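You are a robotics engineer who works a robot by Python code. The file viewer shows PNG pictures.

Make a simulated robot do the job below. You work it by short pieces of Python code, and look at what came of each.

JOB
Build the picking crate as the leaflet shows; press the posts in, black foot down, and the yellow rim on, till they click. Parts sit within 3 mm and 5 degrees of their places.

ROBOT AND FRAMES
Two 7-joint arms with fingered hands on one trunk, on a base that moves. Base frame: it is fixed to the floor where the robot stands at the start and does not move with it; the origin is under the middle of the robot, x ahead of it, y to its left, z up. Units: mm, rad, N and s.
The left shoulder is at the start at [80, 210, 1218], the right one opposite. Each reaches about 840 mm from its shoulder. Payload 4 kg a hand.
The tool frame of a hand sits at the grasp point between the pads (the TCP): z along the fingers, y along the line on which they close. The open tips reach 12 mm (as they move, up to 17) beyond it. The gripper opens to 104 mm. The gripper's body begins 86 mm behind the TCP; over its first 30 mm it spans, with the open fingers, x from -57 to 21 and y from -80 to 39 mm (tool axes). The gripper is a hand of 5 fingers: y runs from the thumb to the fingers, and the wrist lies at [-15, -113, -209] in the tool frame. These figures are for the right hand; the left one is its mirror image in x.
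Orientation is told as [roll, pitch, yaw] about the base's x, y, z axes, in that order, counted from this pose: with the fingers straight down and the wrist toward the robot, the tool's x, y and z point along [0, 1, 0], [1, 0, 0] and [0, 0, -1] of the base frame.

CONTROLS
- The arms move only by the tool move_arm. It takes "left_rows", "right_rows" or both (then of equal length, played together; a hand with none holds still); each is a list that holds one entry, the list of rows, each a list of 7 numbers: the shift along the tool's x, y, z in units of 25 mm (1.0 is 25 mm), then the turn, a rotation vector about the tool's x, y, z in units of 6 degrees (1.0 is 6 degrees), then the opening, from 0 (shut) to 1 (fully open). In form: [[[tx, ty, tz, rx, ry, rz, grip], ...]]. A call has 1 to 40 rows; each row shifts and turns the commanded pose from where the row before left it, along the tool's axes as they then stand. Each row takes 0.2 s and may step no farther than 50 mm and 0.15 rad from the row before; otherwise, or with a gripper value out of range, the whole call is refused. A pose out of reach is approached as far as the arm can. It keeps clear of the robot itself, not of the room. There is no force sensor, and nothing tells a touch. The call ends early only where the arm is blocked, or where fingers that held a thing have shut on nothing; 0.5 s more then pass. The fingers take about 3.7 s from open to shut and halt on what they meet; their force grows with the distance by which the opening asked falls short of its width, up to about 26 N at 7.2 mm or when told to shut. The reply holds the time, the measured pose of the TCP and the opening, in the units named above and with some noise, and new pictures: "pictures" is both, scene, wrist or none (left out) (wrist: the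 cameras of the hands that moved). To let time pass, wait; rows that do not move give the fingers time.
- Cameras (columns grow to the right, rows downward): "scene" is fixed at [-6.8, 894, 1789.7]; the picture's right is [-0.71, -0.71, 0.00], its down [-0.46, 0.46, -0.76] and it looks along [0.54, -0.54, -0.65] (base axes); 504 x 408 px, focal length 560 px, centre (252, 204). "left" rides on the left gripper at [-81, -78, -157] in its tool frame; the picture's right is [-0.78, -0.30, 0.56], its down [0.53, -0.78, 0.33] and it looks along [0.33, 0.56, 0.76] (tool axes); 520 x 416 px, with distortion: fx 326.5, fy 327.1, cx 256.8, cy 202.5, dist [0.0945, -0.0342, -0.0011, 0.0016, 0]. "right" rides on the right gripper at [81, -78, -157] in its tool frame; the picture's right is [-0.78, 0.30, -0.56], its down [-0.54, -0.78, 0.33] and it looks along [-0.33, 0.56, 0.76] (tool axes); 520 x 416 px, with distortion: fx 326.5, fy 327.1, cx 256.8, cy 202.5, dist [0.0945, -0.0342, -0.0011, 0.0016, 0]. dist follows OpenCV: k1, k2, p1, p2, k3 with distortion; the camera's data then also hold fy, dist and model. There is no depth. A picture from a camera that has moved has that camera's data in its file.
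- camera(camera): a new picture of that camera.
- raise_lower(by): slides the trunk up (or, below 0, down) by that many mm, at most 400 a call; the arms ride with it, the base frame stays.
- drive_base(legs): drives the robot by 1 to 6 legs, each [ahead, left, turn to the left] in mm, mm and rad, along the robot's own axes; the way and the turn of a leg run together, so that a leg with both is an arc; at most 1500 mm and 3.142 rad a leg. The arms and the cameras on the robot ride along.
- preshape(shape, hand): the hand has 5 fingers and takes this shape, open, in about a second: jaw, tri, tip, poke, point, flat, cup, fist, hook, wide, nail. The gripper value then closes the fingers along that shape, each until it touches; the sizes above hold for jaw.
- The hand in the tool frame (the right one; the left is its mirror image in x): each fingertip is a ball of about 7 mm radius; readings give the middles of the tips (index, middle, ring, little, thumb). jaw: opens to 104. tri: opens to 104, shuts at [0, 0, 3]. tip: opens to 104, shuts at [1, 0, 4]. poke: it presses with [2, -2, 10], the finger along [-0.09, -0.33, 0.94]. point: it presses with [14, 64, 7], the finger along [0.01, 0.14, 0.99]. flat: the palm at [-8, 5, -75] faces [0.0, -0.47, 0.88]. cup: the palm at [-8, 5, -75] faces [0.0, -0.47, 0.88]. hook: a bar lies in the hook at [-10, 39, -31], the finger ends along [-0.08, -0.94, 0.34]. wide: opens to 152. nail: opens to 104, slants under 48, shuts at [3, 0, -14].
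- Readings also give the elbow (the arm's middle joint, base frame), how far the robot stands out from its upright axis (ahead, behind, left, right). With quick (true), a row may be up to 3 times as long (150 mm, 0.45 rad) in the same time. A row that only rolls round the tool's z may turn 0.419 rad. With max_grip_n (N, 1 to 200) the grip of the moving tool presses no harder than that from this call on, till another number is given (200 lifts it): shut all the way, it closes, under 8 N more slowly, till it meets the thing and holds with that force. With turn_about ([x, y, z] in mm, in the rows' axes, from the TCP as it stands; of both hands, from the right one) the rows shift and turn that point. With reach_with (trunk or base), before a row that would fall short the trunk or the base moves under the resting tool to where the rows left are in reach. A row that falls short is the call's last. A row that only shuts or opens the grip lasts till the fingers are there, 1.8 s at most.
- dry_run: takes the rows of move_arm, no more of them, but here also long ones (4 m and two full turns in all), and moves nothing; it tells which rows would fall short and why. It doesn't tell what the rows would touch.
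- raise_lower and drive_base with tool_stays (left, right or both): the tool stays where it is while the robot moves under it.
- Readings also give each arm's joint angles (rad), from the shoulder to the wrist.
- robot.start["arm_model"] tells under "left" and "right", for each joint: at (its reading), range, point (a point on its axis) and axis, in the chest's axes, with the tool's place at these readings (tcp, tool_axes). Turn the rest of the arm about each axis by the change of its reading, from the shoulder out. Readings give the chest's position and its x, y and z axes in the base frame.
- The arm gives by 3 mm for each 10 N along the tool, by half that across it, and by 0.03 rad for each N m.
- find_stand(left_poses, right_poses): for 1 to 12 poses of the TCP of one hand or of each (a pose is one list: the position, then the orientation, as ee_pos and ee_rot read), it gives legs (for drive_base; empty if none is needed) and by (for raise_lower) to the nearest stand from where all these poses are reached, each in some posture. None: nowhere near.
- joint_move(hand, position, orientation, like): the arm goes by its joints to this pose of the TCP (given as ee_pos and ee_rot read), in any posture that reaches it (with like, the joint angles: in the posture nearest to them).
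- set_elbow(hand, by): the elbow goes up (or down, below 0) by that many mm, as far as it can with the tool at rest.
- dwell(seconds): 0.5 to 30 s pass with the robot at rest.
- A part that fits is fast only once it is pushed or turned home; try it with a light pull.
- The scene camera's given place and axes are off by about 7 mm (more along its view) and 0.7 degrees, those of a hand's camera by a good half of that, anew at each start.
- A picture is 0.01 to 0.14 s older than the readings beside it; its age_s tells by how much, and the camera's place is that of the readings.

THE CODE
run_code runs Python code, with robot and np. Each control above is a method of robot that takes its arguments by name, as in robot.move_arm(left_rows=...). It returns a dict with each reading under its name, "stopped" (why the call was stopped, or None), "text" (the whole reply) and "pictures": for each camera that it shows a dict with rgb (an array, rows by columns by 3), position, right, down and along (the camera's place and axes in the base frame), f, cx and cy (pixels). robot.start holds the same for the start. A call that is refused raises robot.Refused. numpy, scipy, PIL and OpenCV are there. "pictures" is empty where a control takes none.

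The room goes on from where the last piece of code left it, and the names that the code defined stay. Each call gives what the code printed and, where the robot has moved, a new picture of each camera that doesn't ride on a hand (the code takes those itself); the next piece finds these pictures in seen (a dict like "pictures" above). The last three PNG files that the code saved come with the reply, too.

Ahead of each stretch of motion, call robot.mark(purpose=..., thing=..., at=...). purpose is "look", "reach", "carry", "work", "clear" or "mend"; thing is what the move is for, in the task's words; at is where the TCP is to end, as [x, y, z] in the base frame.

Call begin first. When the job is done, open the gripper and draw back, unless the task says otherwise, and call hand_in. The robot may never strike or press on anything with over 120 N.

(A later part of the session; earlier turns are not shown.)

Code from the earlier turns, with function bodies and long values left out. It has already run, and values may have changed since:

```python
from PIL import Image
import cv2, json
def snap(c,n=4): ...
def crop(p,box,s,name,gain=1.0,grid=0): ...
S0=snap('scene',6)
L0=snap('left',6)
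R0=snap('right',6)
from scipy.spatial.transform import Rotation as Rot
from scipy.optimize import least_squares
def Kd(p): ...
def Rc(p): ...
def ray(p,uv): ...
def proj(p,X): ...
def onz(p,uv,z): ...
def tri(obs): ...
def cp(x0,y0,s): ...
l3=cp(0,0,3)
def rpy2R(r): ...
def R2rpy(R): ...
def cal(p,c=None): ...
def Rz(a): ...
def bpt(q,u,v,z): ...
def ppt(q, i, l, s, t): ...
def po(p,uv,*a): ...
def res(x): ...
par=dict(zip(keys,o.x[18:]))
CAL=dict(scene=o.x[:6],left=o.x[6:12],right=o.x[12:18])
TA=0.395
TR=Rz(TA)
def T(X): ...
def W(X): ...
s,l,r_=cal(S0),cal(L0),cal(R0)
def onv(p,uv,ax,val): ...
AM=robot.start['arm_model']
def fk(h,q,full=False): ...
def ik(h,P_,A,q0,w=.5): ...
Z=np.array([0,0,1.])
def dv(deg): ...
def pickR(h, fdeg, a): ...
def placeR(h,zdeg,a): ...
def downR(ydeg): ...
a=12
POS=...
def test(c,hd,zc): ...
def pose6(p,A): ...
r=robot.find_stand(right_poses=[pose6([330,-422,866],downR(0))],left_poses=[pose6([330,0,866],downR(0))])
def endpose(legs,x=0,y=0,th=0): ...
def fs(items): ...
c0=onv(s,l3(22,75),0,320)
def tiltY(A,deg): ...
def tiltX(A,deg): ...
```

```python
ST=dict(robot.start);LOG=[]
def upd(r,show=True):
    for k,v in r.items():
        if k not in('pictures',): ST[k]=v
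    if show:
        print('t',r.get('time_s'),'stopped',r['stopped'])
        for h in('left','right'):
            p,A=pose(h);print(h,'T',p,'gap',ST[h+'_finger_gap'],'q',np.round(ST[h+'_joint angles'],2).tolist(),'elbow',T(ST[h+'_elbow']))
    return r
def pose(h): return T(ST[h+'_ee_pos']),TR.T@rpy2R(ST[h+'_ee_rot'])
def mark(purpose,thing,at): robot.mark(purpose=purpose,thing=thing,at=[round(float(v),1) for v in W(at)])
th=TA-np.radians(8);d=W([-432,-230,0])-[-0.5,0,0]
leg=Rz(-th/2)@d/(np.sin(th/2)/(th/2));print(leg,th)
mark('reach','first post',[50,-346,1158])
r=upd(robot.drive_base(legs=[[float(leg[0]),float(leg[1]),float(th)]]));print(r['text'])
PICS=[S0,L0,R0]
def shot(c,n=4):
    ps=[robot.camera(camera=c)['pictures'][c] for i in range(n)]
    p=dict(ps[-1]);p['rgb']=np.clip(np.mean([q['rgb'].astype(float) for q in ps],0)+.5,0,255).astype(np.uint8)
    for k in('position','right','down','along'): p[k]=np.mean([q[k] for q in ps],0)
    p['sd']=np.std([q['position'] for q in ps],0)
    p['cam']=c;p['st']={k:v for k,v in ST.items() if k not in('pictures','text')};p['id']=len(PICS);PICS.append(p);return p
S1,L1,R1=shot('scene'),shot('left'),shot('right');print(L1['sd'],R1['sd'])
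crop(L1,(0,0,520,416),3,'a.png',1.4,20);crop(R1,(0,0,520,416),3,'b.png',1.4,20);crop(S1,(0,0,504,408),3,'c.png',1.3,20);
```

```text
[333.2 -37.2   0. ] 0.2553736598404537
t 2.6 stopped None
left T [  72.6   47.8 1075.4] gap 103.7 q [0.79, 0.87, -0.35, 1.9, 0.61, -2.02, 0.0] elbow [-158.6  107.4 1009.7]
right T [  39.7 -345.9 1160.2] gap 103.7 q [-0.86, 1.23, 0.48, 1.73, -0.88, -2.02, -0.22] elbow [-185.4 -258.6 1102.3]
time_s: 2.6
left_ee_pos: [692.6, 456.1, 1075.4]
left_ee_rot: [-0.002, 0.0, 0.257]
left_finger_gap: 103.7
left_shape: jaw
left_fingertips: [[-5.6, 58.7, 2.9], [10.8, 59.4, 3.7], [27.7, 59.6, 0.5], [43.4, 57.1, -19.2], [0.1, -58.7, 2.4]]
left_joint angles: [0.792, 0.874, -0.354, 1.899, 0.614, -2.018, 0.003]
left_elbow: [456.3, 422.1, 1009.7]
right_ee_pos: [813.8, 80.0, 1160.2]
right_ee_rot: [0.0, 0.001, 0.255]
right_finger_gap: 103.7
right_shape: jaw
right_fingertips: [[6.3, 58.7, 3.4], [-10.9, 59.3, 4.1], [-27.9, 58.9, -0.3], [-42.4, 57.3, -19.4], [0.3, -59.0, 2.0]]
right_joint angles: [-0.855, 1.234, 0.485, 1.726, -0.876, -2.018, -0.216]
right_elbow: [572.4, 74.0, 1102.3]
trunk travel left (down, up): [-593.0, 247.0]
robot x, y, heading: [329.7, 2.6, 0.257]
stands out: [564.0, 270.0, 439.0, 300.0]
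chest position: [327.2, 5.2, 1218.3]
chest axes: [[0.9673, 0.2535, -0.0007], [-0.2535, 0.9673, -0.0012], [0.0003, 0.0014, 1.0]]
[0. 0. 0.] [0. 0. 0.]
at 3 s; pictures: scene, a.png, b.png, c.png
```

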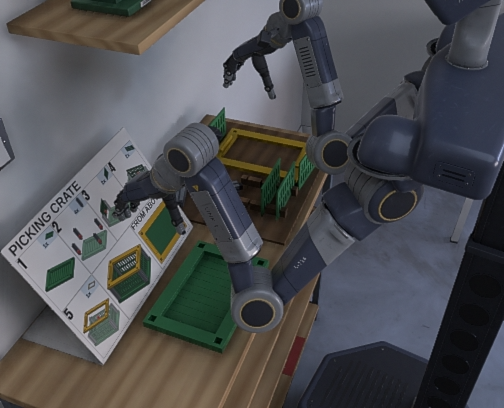

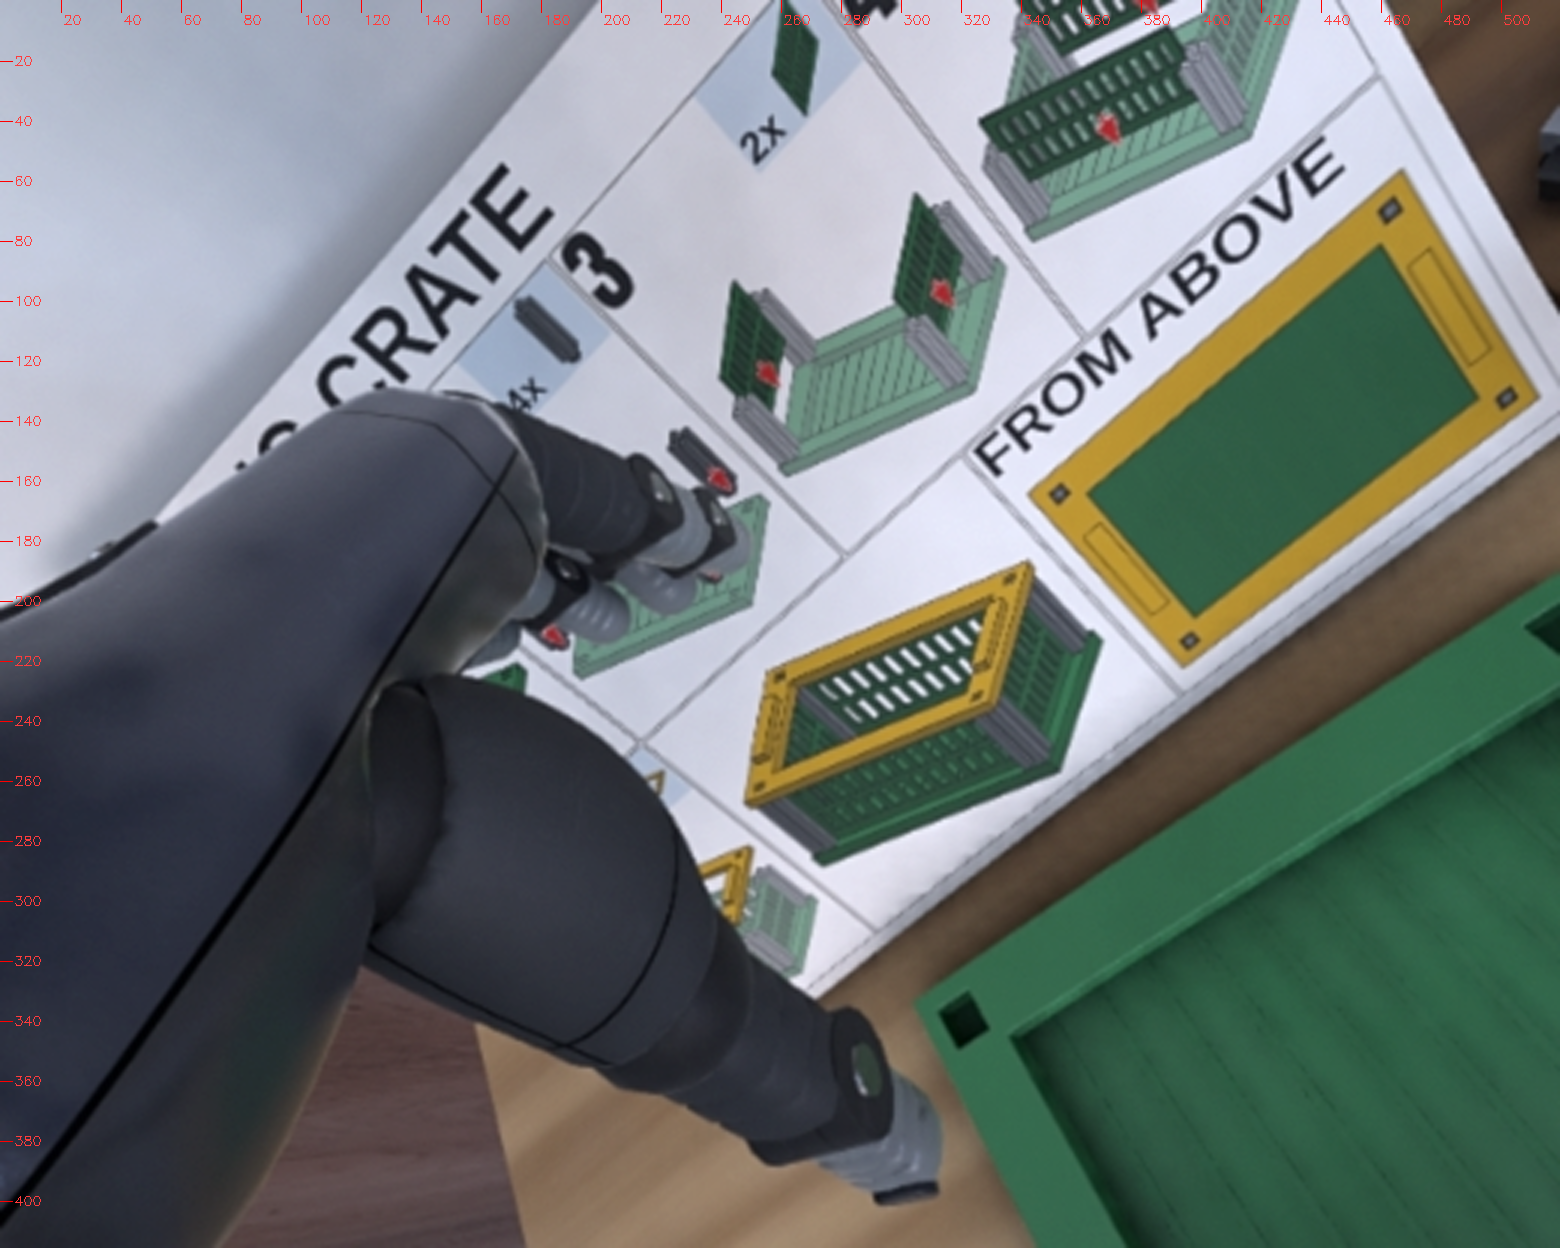

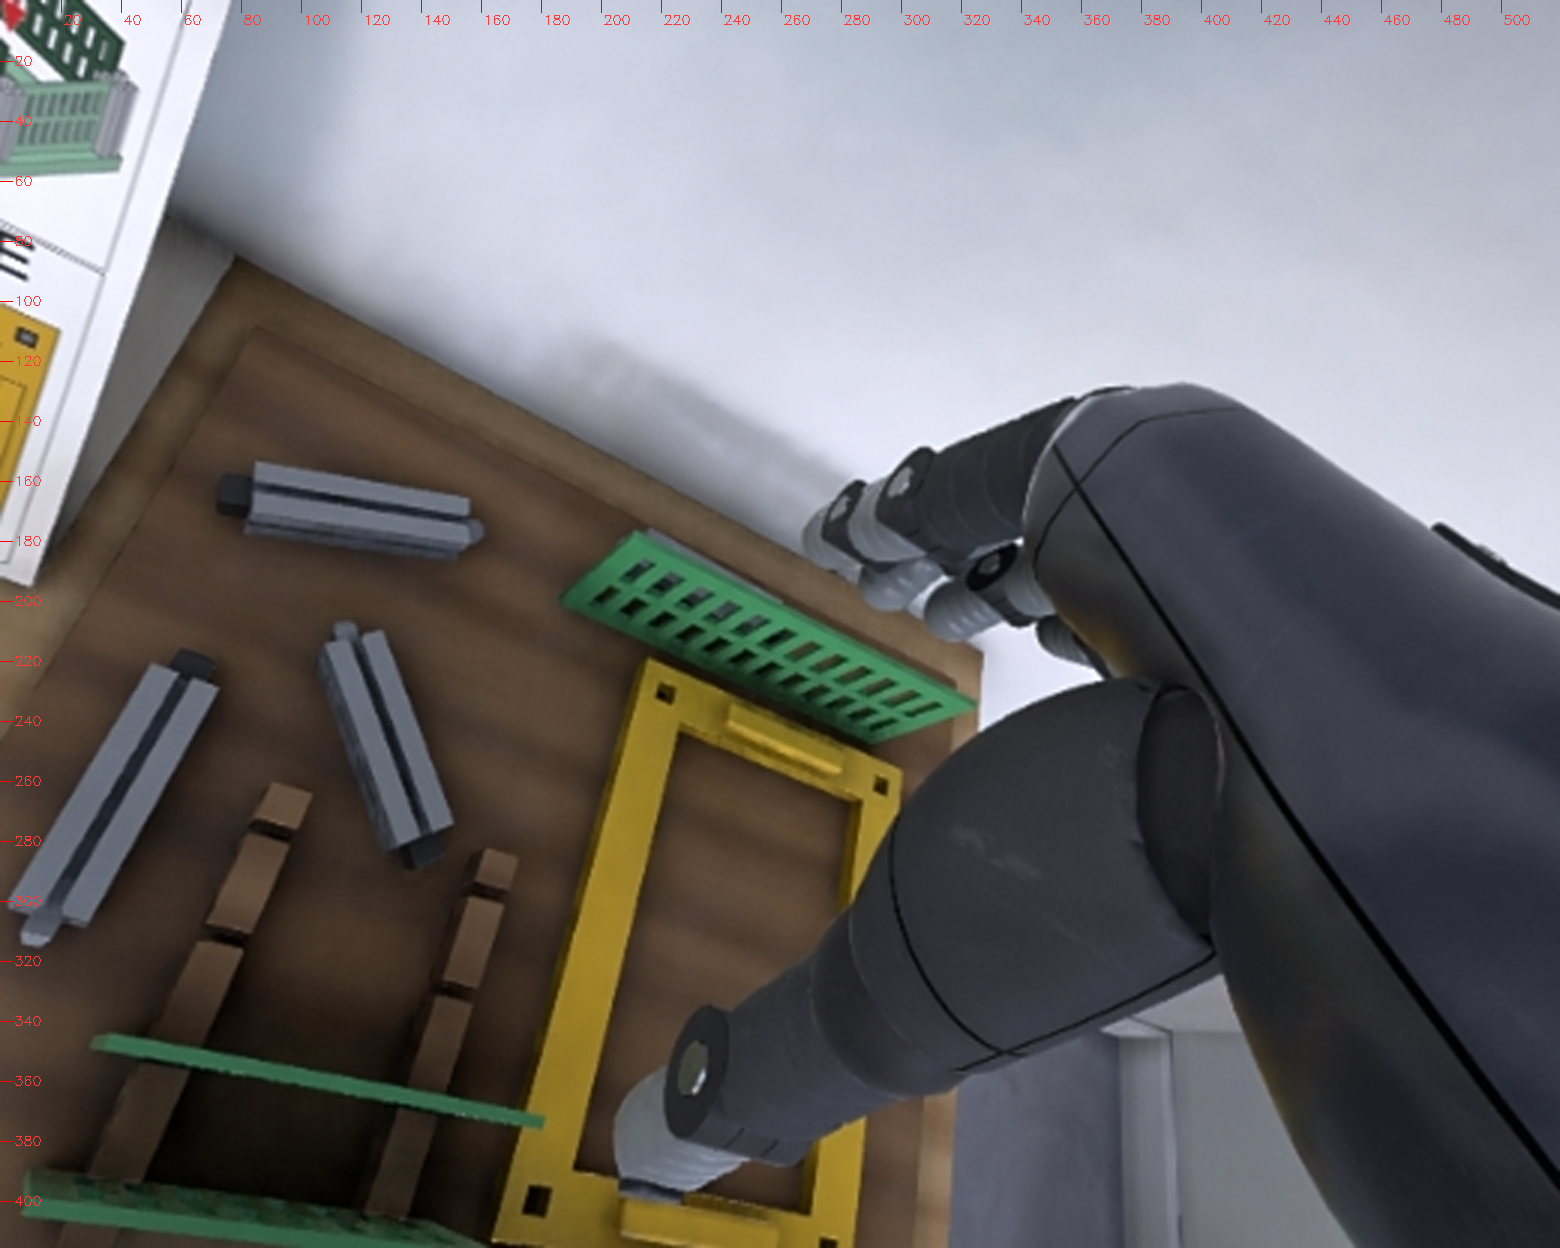

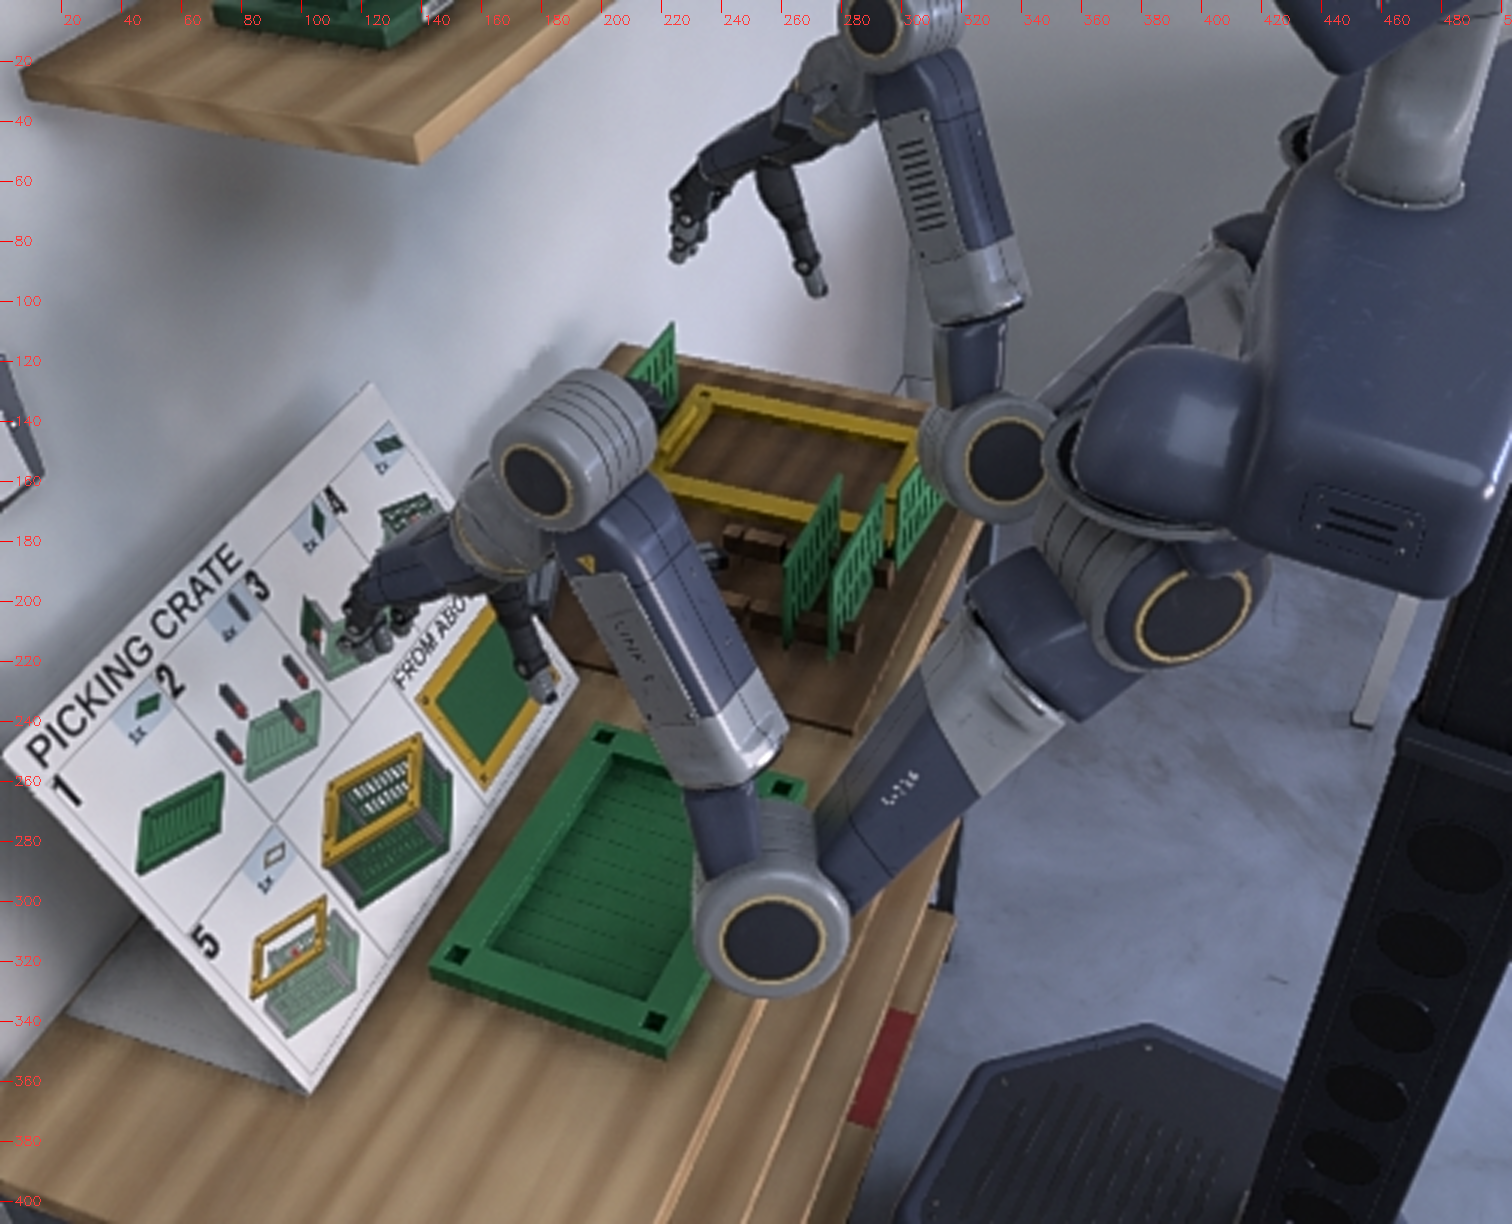

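```python
crop(R1,(0,140,175,325),8,'a.png',2.0,20);crop(R1,(175,165,335,275),10,'b.png',1.8,20);crop(R1,(0,300,300,416),5,'c.png',1.8,20)
for h,p in(('left',L1),('right',R1)):
    R=rpy2R(ST[h+'_ee_rot']);print(R.T@(p['position']-np.array(ST[h+'_ee_pos'])),np.round((R.T@Rc(p)).T*1000))
```

```text
[ -81.4  -79.  -156.1] [[-776. -296.  557.]
 [ 534. -778.  332.]
 [ 335.  555.  762.]]
[  80.6  -79.1 -156.8] [[-775.  296. -559.]
 [-537. -775.  333.]
 [-335.  558.  759.]]
at 3 s; pictures: a.png, b.png, c.png
```

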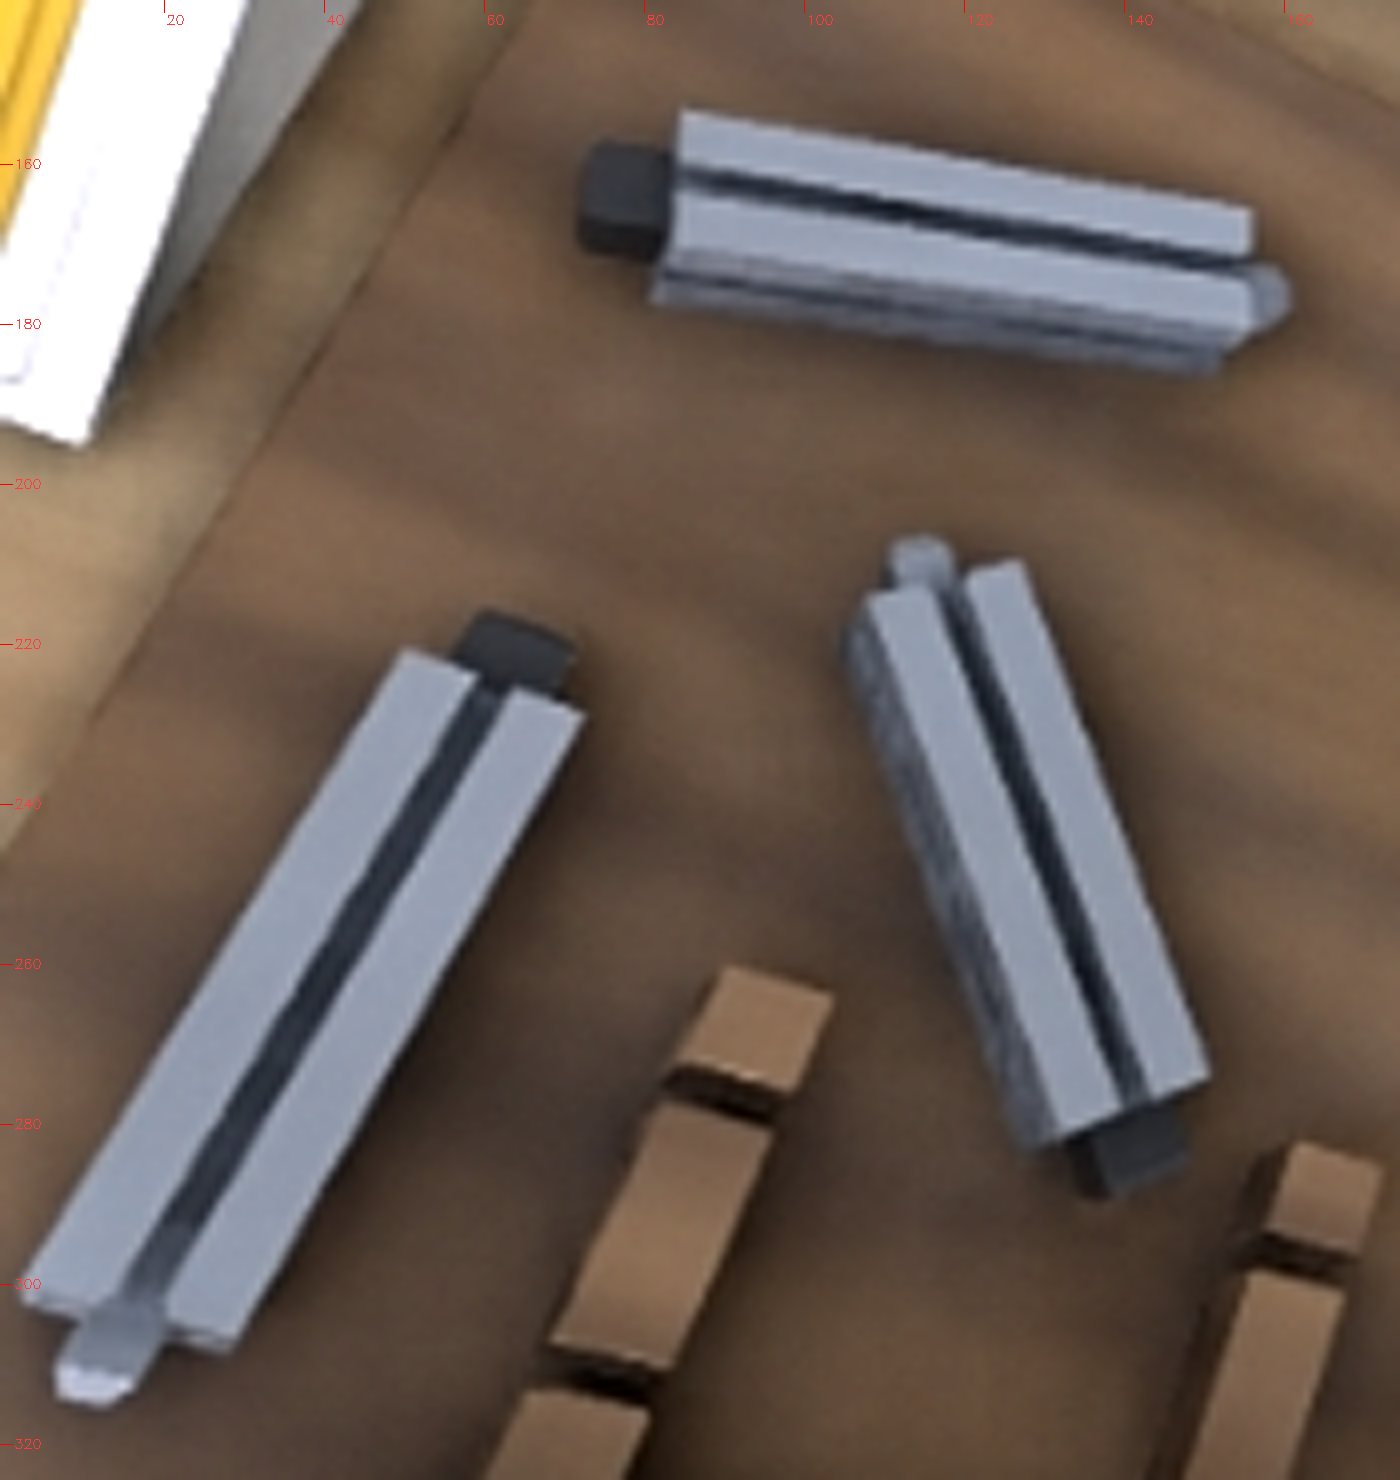

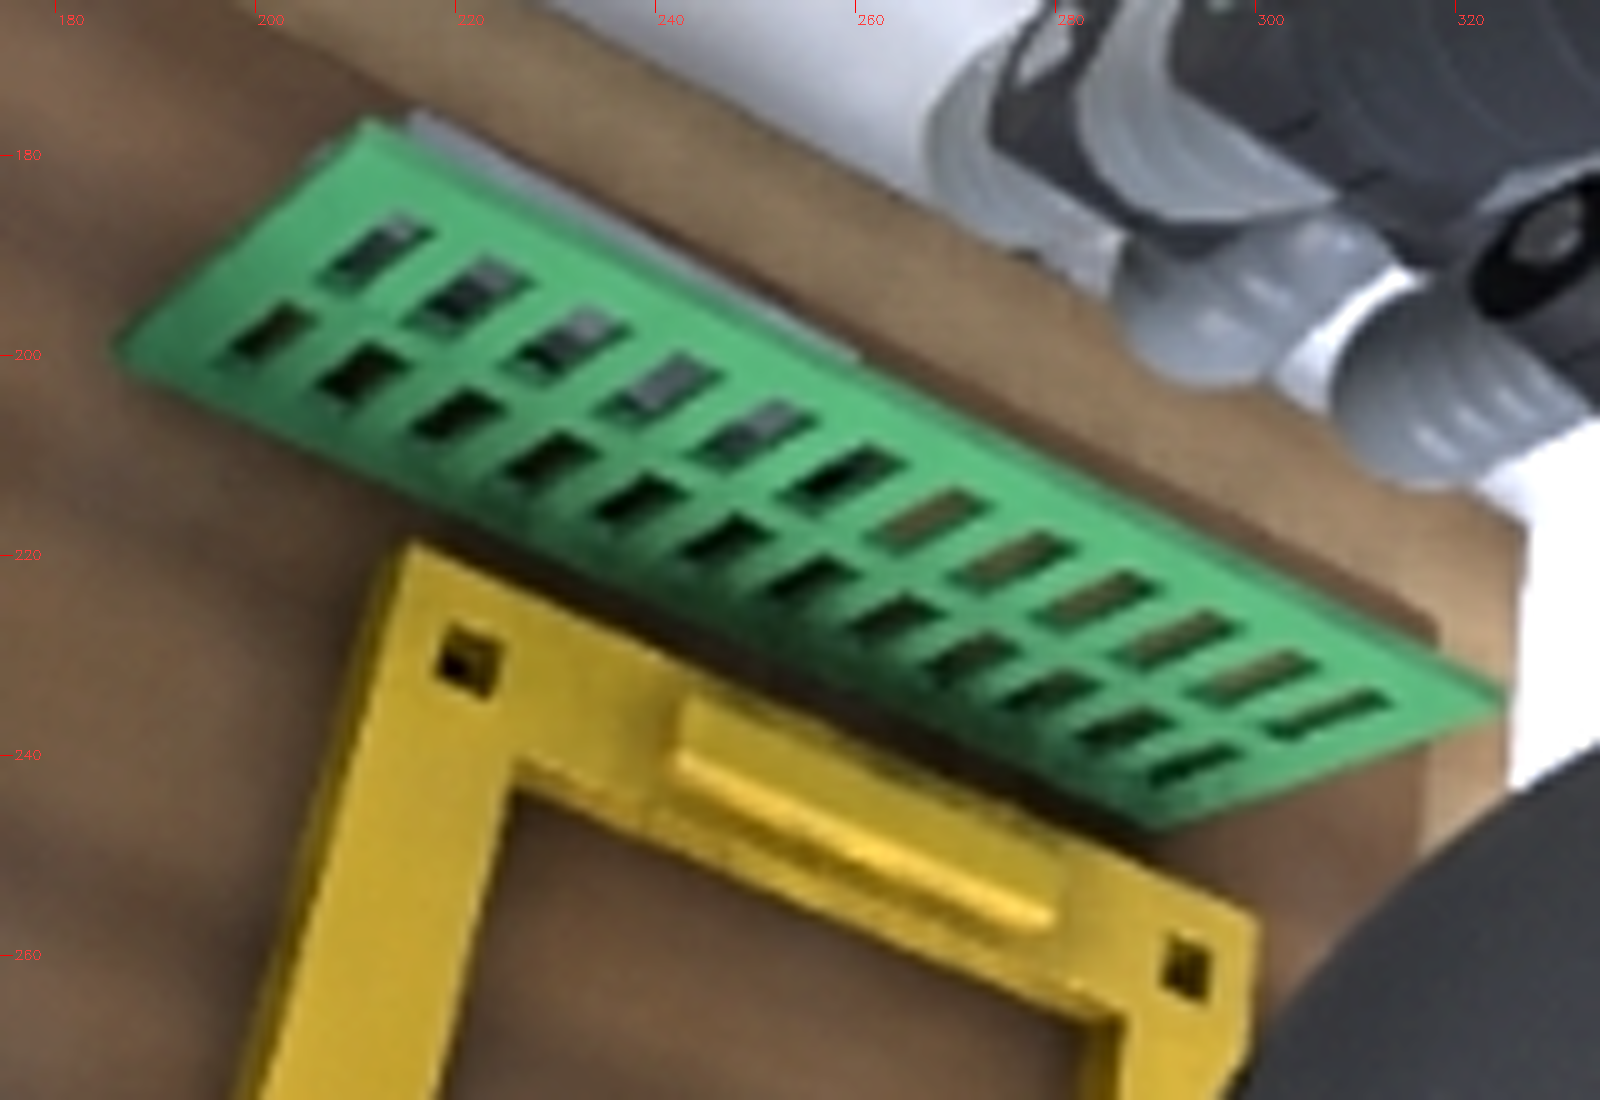

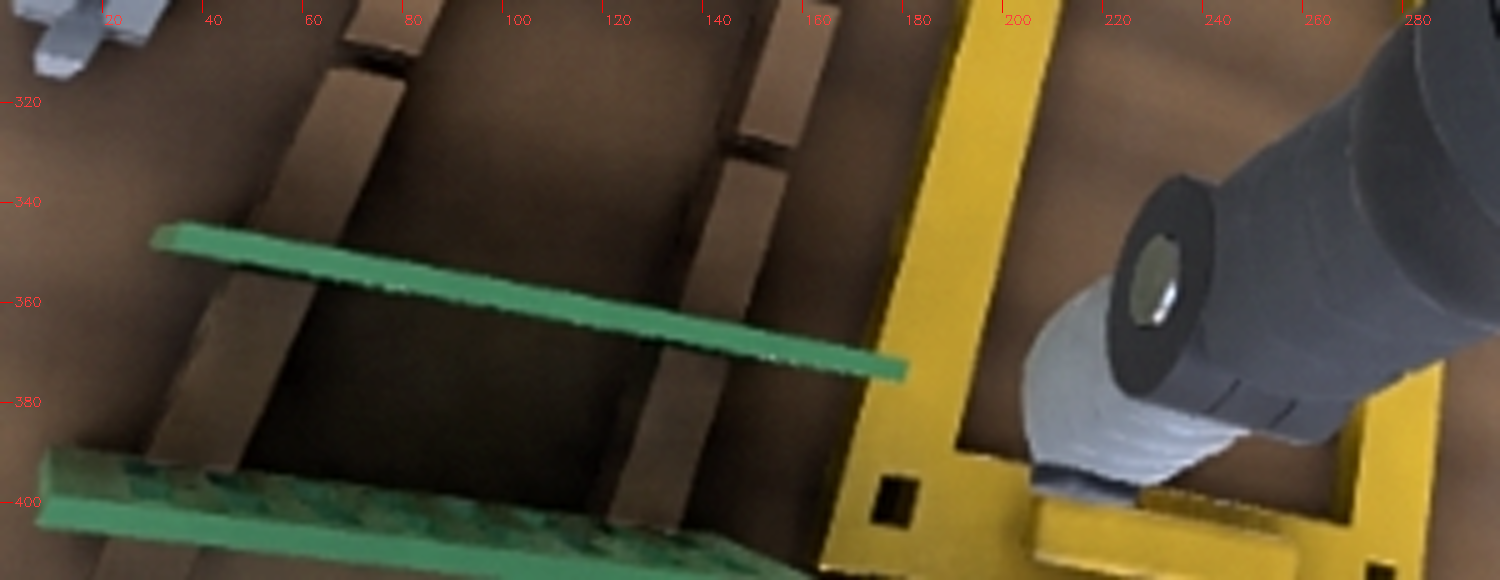

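```python
src=r'''
from scipy.ndimage import map_coordinates, gaussian_filter
from scipy.spatial import cKDTree
def g6(G,n): return np.array([G.get(n+'.'+k,0.) for k in 'xyzabc'])
def s6(G,n,v):
    for k,x in zip('xyzabc',v): G[n+'.'+k]=float(x)
def k6(n,ks='xyzabc'): return [n+'.'+k for k in ks]
def rv(v): return cv2.Rodrigues(np.asarray(v,float))[0]
def camT(p,G):
    if '_R' not in p: p['_R']=TR.T@Rc(p);p['_t']=T(p['position'])
    c=g6(G,p['cam']);R=p['_R'];t=p['_t']+R@c[:3];R=R@rv(c[3:])
    if p['cam']!='scene':
        j=g6(G,'j%d'%p['id']);t=t+j[:3];R=rv(j[3:])@R
    return R,t
def pj(p,X,G=None,ct=None):
    R,t=ct or camT(p,G or GG);Y=(np.atleast_2d(X)-t)@R;x=Y[:,0]/Y[:,2];y=Y[:,1]/Y[:,2]
    bad=Y[:,2]<10
    if 'dist' in p:
        k1,k2,p1,p2,_=p['dist'];r2=x*x+y*y;f=1+k1*r2+k2*r2*r2;bad=bad|(r2>1.6)
        x,y=x*f+2*p1*x*y+p2*(r2+2*x*x),y*f+p1*(r2+2*y*y)+2*p2*x*y
    o=np.c_[p['f']*x+p['cx'],p.get('fy',p['f'])*y+p['cy']];o[bad]=-999;return o
def rayT(p,uv):
    K,d=Kd(p);n=cv2.undistortPoints(np.array([[uv]],float),K,d)[0,0];R,t=camT(p,GG);v=R@np.array([n[0],n[1],1]);return t,v/np.linalg.norm(v)
def onT(p,uv,val,ax=2):
    o,d=rayT(p,uv);return o+d*(val-o[ax])/d[ax]
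def triT(obs):
    A=np.zeros((3,3));b=np.zeros(3);rs=[rayT(p,uv) for p,uv in obs]
    for o,v in rs:
        M=np.eye(3)-np.outer(v,v);A+=M;b+=M@o
    X=np.linalg.solve(A,b);return X,[round(float(np.linalg.norm(np.cross(X-o,v))),1) for o,v in rs]
def rect(x0,x1,y0,y1,z):
    c=[(x0,y0,z),(x1,y0,z),(x1,y1,z),(x0,y1,z)];return [(c[i],c[(i+1)%4]) for i in range(4)]
SG=[(1,1),(1,-1),(-1,1),(-1,-1)]
def model(t,G):
    E=[];B=[]
    if t=='post':
        w,L,g,f,fl,c,cl=[G[k] for k in('pw','pL','pg','pf','pfl','pc','pcl')]
        for a,b in SG:
            for x,y in((w,w),(w,g),(g,w)): E.append(((a*x,b*y,0),(a*x,b*y,L)))
            for z in(0,L): E+=[((a*g,b*w,z),(a*w,b*w,z)),((a*w,b*g,z),(a*w,b*w,z))]
            E.append(((a*f,b*f,0),(a*f,b*f,-fl+2)));E.append(((a*c,b*c,L),(a*c,b*c,L+cl-2)))
        E+=rect(-f+1.5,f-1.5,-f+1.5,f-1.5,-fl)
        B=[((-w,-w,0),(w,w,L)),((-f,-f,-fl+2),(f,f,1)),((-f+1.5,-f+1.5,-fl),(f-1.5,f-1.5,1)),((-c,-c,L-1),(c,c,L+cl))]
    elif t in('base','rim'):
        hu,hv=G['hu'],G['hv'];m,mi,h,d=[G[t[0]+k] for k in('m','mi','h','d')];ou,ov,iu,iv=hu+m,hv+m,hu-mi,hv-mi
        E=rect(-ou,ou,-ov,ov,0)+rect(-iu,iu,-iv,iv,0)+rect(-ou,ou,-ov,ov,-d)
        for a,b in SG: E+=rect(a*hu-h,a*hu+h,b*hv-h,b*hv+h,0)+[((a*ou,b*ov,0),(a*ou,b*ov,-d))]
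        if t=='base': B=[((-ou,-ov,-d),(ou,ov,0))]
        else:
            E+=rect(-iu,iu,-iv,iv,-d)
            B=[((-ou,-ov,-d),(-iu,ov,0)),((iu,-ov,-d),(ou,ov,0)),((-ou,-ov,-d),(ou,-iv,0)),((-ou,iv,-d),(ou,ov,0)),((-40,hv-9,0),(40,hv+9,12)),((-40,-hv-9,0),(40,-hv+9,12))]
    else:
        l=G[t+'l'];h=G['ph'];d=G['pd']
        E=rect(-d,d,-l,l,0)+rect(-d,d,-l,l,h)+[((a*d,b*l,0),(a*d,b*l,h)) for a,b in SG];B=[((-d,-l,0),(d,l,h))]
    return np.array(E,float),np.array(B,float)
OBJ={}
def newobj(n,t,R,pos,fn=None):
    OBJ[n]=dict(t=t,R=np.array(R,float),fn=fn)
    if pos is not None: s6(GG,n,list(pos)+[0,0,0])
def opose(n,G=None):
    G=G or GG;o=OBJ[n]
    if o['fn']: return o['fn'](G)
    v=g6(G,n);return rv(v[3:])@o['R'],v[:3]
def samples(p,G,step=2.5):
    ct=camT(p,G);out=[];boxes=[]
    for n in p['objs']:
        R,t=opose(n,G);boxes.append((R,t,model(OBJ[n]['t'],G)[1]))
    H,Wd=p['rgb'].shape[:2]
    for n in p['objs']:
        R,t=opose(n,G);E=model(OBJ[n]['t'],G)[0]@R.T+t
        ei=[];ts=[]
        for i,e in enumerate(E):
            m=(e[0]+e[1])/2-ct[1];d=np.linalg.norm(m);L=np.linalg.norm(np.cross(e[1]-e[0],m/d))*p['f']/d
            if L<4: continue
            k=max(1,min(60,int((L-3)/step)));ei+=[i]*k;ts+=list((1.5+(L-3)*(np.arange(k)+.5)/k)/L)
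        ei=np.array(ei);ts=np.array(ts);D=E[ei,1]-E[ei,0];X=E[ei,0]+D*ts[:,None]
        uv=pj(p,X,ct=ct);tg=pj(p,X+D*1e-3,ct=ct)-uv;tg/=np.linalg.norm(tg,axis=1)[:,None]+1e-12
        ok=(uv[:,0]>3)&(uv[:,0]<Wd-4)&(uv[:,1]>3)&(uv[:,1]<H-4)
        for R2,t2,B in boxes:
            o=(X-t2)@R2;d=(ct[1]-X)@R2+1e-9
            for lo,hi in B:
                a=(lo+.08-o)/d;b=(hi-.08-o)/d;t0=np.minimum(a,b).max(1);t1=np.maximum(a,b).min(1)
                ok&=~((t1>t0)&(t1>0)&(t0<1))
        if 'mask' in p:
            q=np.clip(uv.round().astype(int),0,[Wd-1,H-1]);ok&=p['mask'][q[:,1],q[:,0]]==0
        out.append(dict(n=n,ei=ei[ok],ts=ts[ok],uv=uv[ok],nr=np.c_[-tg[ok,1],tg[ok,0]]))
    return out
def match(p,G,rad,thr=2.0,sep=2.6):
    if '_f' not in p: p['_f']=[gaussian_filter(p['rgb'][...,i].astype(float),.5) for i in range(3)]
    S=samples(p,G);D=samples(p,G,1.)
    du=np.vstack([s['uv'] for s in D]);dn=np.vstack([s['nr'] for s in D]);di=np.concatenate([s['ei']+1000*i for i,s in enumerate(D)])
    if not len(du): return []
    kd=cKDTree(du);out=[]
    off=np.arange(-rad-1,rad+1.01,.25)
    for si,s in enumerate(S):
        if not len(s['ei']) or s['n'] in p.get('skip',()): continue
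        pr=0
        for tt in(-1,0,1):
            Q=s['uv'][:,None]+s['nr'][:,None]*off[None,:,None]+tt*np.c_[s['nr'][:,1],-s['nr'][:,0]][:,None]
            pr=pr+np.stack([map_coordinates(f,[Q[...,1],Q[...,0]],order=1,mode='nearest') for f in p['_f']],-1)/3
        gr=np.linalg.norm(pr[:,4:]-pr[:,:-4],axis=2);o2=off[2:-2]
        keep=[];tu=[];w=[]
        for i in range(len(gr)):
            nb=[j for j in kd.query_ball_point(s['uv'][i],sep) if di[j]!=s['ei'][i]+1000*si and abs(dn[j]@s['nr'][i])>.9 and abs((du[j]-s['uv'][i])@s['nr'][i])>.4]
            if nb: continue
            g=gr[i];pk=[k for k in range(1,len(g)-1) if g[k]>=g[k-1] and g[k]>g[k+1] and g[k]>thr*2 and g[k]>.3*g.max()]
            if not pk: continue
            k=max(pk,key=lambda k:g[k]**.5*np.exp(-(o2[k]/rad)**2))
            lo,hi=max(0,k-4),min(len(g),k+5);ww=np.clip(g[lo:hi]-.6*g[k],0,None);d=(ww@o2[lo:hi])/ww.sum()
            keep.append(i);tu.append(s['uv'][i]+d*s['nr'][i]);w.append(min(1,g[k]/15))
        if keep: out.append(dict(n=s['n'],ei=s['ei'][keep],ts=s['ts'][keep],nr=s['nr'][keep],tu=np.array(tu),w=np.array(w)))
    return out
def eres(p,M,G,cache):
    ct=camT(p,G);r=[]
    for m in M:
        n=m['n']
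        if n not in cache:
            R,t=opose(n,G);cache[n]=model(OBJ[n]['t'],G)[0]@R.T+t
        E=cache[n];X=E[m['ei'],0]+(E[m['ei'],1]-E[m['ei'],0])*m['ts'][:,None]
        r.append(((pj(p,X,ct=ct)-m['tu'])*m['nr']).sum(1))
    return r
def isang(k): return k[-2:] in('.a','.b','.c')
def fit(pics,free,rads=(4,3,2,1.5),prior={},extra=None,sig=.6,verbose=True):
    x0={k:GG.get(k,0.) for k in free}
    for k in free: GG.setdefault(k,0.)
    def pri(k):
        if k in prior: return prior[k]
        n=k.split('.')[0]
        if n=='scene': return (0,.008 if isang(k) else 6)
        if n in('left','right'): return (0,.006 if isang(k) else 3)
        if n[0]=='j' and n[1:].isdigit(): return (0,JA if isang(k) else JT)
        return (x0[k],.2 if isang(k) else 15)
    pm,ps=np.array([pri(k) for k in free]).T;hs=np.array([1e-5 if isang(k) else 1e-3 for k in free])
    for rad in rads:
        Ms=[match(p,GG,rad) for p in pics]
        w0=np.concatenate([m['w'] for M in Ms for m in M])
        def f(x):
            G=dict(GG);G.update(zip(free,x));c={}
            return np.concatenate([r for p,M in zip(pics,Ms) for r in eres(p,M,G,c)]),(extra(G) if extra else np.zeros(0))
        x=np.array([GG[k] for k in free]);r,e=f(x)
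        JJ=[f(x+hs[i]*np.eye(len(x))[i]) for i in range(len(x))]
        J=np.array([(a-r)/h for (a,b),h in zip(JJ,hs)]).T;Je=np.array([(b-e)/h for (a,b),h in zip(JJ,hs)]).T
        dx=np.zeros(len(x))
        for it in range(12):
            rr=r+J@dx;w=w0/(1+(rr/max(.4,rad*.25*(2 if it<3 else 1)))**2)/sig**2
            A=J.T@(J*w[:,None])+np.diag(1/ps**2)+Je.T@Je
            dx=-np.linalg.solve(A,J.T@(w*r)+(x-pm)/ps**2+Je.T@e)
        GG.update(zip(free,map(float,x+dx)))
    sd=dict(zip(free,np.sqrt(np.diag(np.linalg.inv(A)))))
    for p,M in zip(pics,Ms):
        p['_M']=M
        if verbose: print(p['cam'],p['id'],[(m['n'],len(r),round(float(np.median(abs(r))),2)) for m,r in zip(M,eres(p,M,GG,{}))])
    return sd
def show(p,box=None,s=3,name='a.png',gain=1.6,pts=None):
    box=box or (0,0,p['rgb'].shape[1],p['rgb'].shape[0]);im=crop(p,box,s,name,gain,20)
    f=lambda q:(int(round((q[0]-box[0]+.5)*s-.5)),int(round((q[1]-box[1]+.5)*s-.5)))
    if p.get('objs'):
        for sm in samples(p,GG,1.5):
            for q in sm['uv']: cv2.circle(im,f(q),1,(255,40,40),-1)
    if pts is not None:
        for q in pj(p,np.array(pts,float)): cv2.circle(im,f(q),4,(0,255,255),1)
    Image.fromarray(im).save(name);return im
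def setmask(p,*polys):
    m=p.get('mask',np.zeros(p['rgb'].shape[:2],np.uint8))
    for q in polys: cv2.fillPoly(m,[np.array(q,np.int32)],1)
    p['mask']=m
def pr(keys,sd=None):
    print(', '.join('%s %.2f%s'%(k,np.degrees(GG[k]) if isang(k) else GG[k],('±%.2f'%(np.degrees(sd[k]) if isang(k) else sd[k]) if sd and k in sd else '')) for k in keys))
'''
GG={};JA=.0008;JT=.3
exec(src)
for i,p in enumerate(PICS): p['id']=i
for c in CAL: s6(GG,c,CAL[c])
GG.update(pw=12,pL=91,pg=2.6,pf=7,pfl=13,pc=4.5,pcl=8,hu=75.3,hv=115.4,bm=14.5,bmi=14.5,bh=7.4,bd=18,rm=14.5,rmi=14.5,rh=4.8,rd=10,spl=68,lpl=108,ph=90,pd=2,zm=853.)
newobj('base','base',np.eye(3),T([par['bx'],par['by'],par['zb']]))
def lying(n,u,v,deg):
    def fn(G):
        f=Rz(G[n+'.c'])[:,0];return np.array([np.cross(Z,-f),Z,-f]).T,np.array([G[n+'.x'],G[n+'.y'],G['zm']+G['pw']])+f*G['pL']/2
    newobj(n,'post',np.eye(3),[u,v,0],fn);GG[n+'.c']=np.radians(deg)
lying('p1',57.7,-239.7,0);lying('p2',109.7,-317.3,-140.2);lying('p3',205.5,-269,110.9);lying('p4',253,-444,-91.5)
def onmat(n,t,u,v,deg):
    def fn(G): return Rz(G[n+'.c'])@rv([0,G[n+'.b'],0]),np.array([G[n+'.x'],G[n+'.y'],G['zm']+(G['rd'] if t=='rim' else 0)])
    newobj(n,t,np.eye(3),[u,v,0],fn);GG[n+'.c']=np.radians(deg)
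onmat('rim','rim',74,-519.5,91.3);onmat('LP1','lp',218.5,-479,1);onmat('LP2','lp',-80.5,-511,-3.5);onmat('SP1','sp',-19.7,-338.4,1);onmat('SP2','sp',-59.8,-339,1.2)
ALL=['base','p1','p2','p3','p4','rim','LP1','LP2','SP1','SP2']
MR=[(263,178),(280,155),(305,146),(360,128),(400,123),(520,190),(520,416),(440,416),(400,325),(320,360),(268,392),(228,403),(202,400),(201,368),(230,333),(278,310),(298,262),(345,226),(305,217),(283,202)]
ML=[(517-x,y+1) if x<520 else (0,y) for x,y in MR]
for p in PICS:
    p['objs']=ALL
    if p['cam']!='scene': setmask(p,MR if p['cam']=='right' else ML)
setmask(S0,[(235,240),(250,200),(300,185),(345,155),(504,250),(504,408),(340,408),(300,275),(280,245)],[(120,120),(196,226),(105,368),(0,250)])
free=k6('scene')+k6('left')+k6('right')+sum([k6('j%d'%p['id']) for p in(L0,R0,L1,R1)],[])+k6('base','xyzc')+sum([k6(n,'xyc') for n in ALL[1:]],[])+'pw pL pg pf pfl pc hu hv bm bmi bh bd rm rmi rh rd spl lpl ph pd zm'.split()
import time;t0=time.time()
sd=fit([S0,L0,R0,L1,R1],free,rads=(5,4,3,2,1.5));print(time.time()-t0);pr(free,sd)
show(R1,(0,130,340,416),4.5,'a.png');show(S0,(130,90,350,365),5,'b.png');show(R0,(50,0,310,210),6,'c.png');
```

```text
scene 0 [('base', 242, 0.1), ('p1', 36, 0.14), ('p2', 12, 0.22), ('p3', 6, 0.08), ('p4', 5, 0.55), ('rim', 160, 0.14), ('LP1', 21, 0.13), ('LP2', 23, 0.1), ('SP1', 8, 0.23), ('SP2', 7, 0.09)]
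left 1 [('base', 432, 0.15), ('p1', 84, 0.1), ('p2', 11, 0.11), ('p3', 30, 0.1), ('SP1', 13, 0.1), ('SP2', 25, 0.08)]
right 2 [('p1', 58, 0.07), ('p2', 56, 0.07), ('p3', 1, 0.08), ('rim', 185, 0.13), ('LP1', 21, 0.06), ('LP2', 36, 0.06), ('SP1', 10, 0.07), ('SP2', 60, 0.08)]
left 4 [('base', 179, 0.14), ('p3', 4, 0.1)]
right 5 [('p1', 179, 0.07), ('p2', 83, 0.06), ('p3', 117, 0.08), ('p4', 6, 0.36), ('rim', 291, 0.09), ('LP1', 59, 0.09), ('SP1', 52, 0.09), ('SP2', 86, 0.14)]
2.8106207847595215
scene.x 4.03±2.52, scene.y -9.78±2.60, scene.z 8.34±2.38, scene.a -0.14±0.09, scene.b -0.13±0.12, scene.c 0.51±0.11, left.x -1.62±1.93, left.y -0.15±1.77, left.z -0.70±1.87, left.a 0.26±0.11, left.b 0.19±0.12, left.c -0.50±0.11, right.x -1.39±2.11, right.y 1.47±1.96, right.z 1.57±2.04, right.a -0.27±0.08, right.b -0.20±0.10, right.c -0.01±0.11, j1.x -0.02±0.28, j1.y 0.01±0.29, j1.z -0.04±0.28, j1.a -0.02±0.04, j1.b 0.01±0.04, j1.c 0.01±0.04, j2.x -0.08±0.29, j2.y 0.02±0.29, j2.z 0.20±0.28, j2.a -0.01±0.04, j2.b -0.00±0.04, j2.c -0.01±0.04, j4.x 0.02±0.28, j4.y 0.01±0.29, j4.z 0.06±0.28, j4.a 0.01±0.04, j4.b -0.00±0.04, j4.c -0.01±0.04, j5.x 0.08±0.29, j5.y -0.00±0.29, j5.z -0.23±0.28, j5.a 0.01±0.04, j5.b 0.01±0.04, j5.c 0.01±0.04, base.x -6.06±1.65, base.y -1.24±1.75, base.z 865.97±2.26, base.c -0.13±0.12, p1.x 57.41±1.95, p1.y -241.09±2.13, p1.c -0.17±0.14, p2.x 108.65±2.08, p2.y -318.94±2.29, p2.c -139.39±0.21, p3.x 204.48±2.09, p3.y -271.14±2.26, p3.c 110.00±0.24, p4.x 251.05±2.53, p4.y -439.71±3.06, p4.c -79.37±1.67, rim.x 72.83±2.36, rim.y -519.04±2.68, rim.c 91.21±0.13, LP1.x 217.22±2.41, LP1.y -483.61±8.79, LP1.c 1.26±0.20, LP2.x -80.27±2.35, LP2.y -503.95±8.95, LP2.c -3.68±0.25, SP1.x -20.50±2.04, SP1.y -340.08±2.29, SP1.c 1.21±0.15, SP2.x -60.24±2.03, SP2.y -340.90±2.29,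 SP2.c 1.27±0.15, pw 12.04±0.05, pL 90.75±0.41, pg 2.37±0.05, pf 6.99±0.22, pfl 11.86±0.43, pc 4.52±0.28, hu 74.66±0.21, hv 114.51±0.29, bm 14.89±0.13, bmi 12.14±0.13, bh 7.23±0.11, bd 15.92±0.29, rm 14.91±0.22, rmi 11.87±0.18, rh 5.15±0.28, rd 11.07±0.23, spl 67.88±0.29, lpl 105.52±8.93, ph 89.44±0.42, pd 2.07±0.05, zm 857.43±2.28
at 3 s; pictures: a.png, b.png, c.png
```

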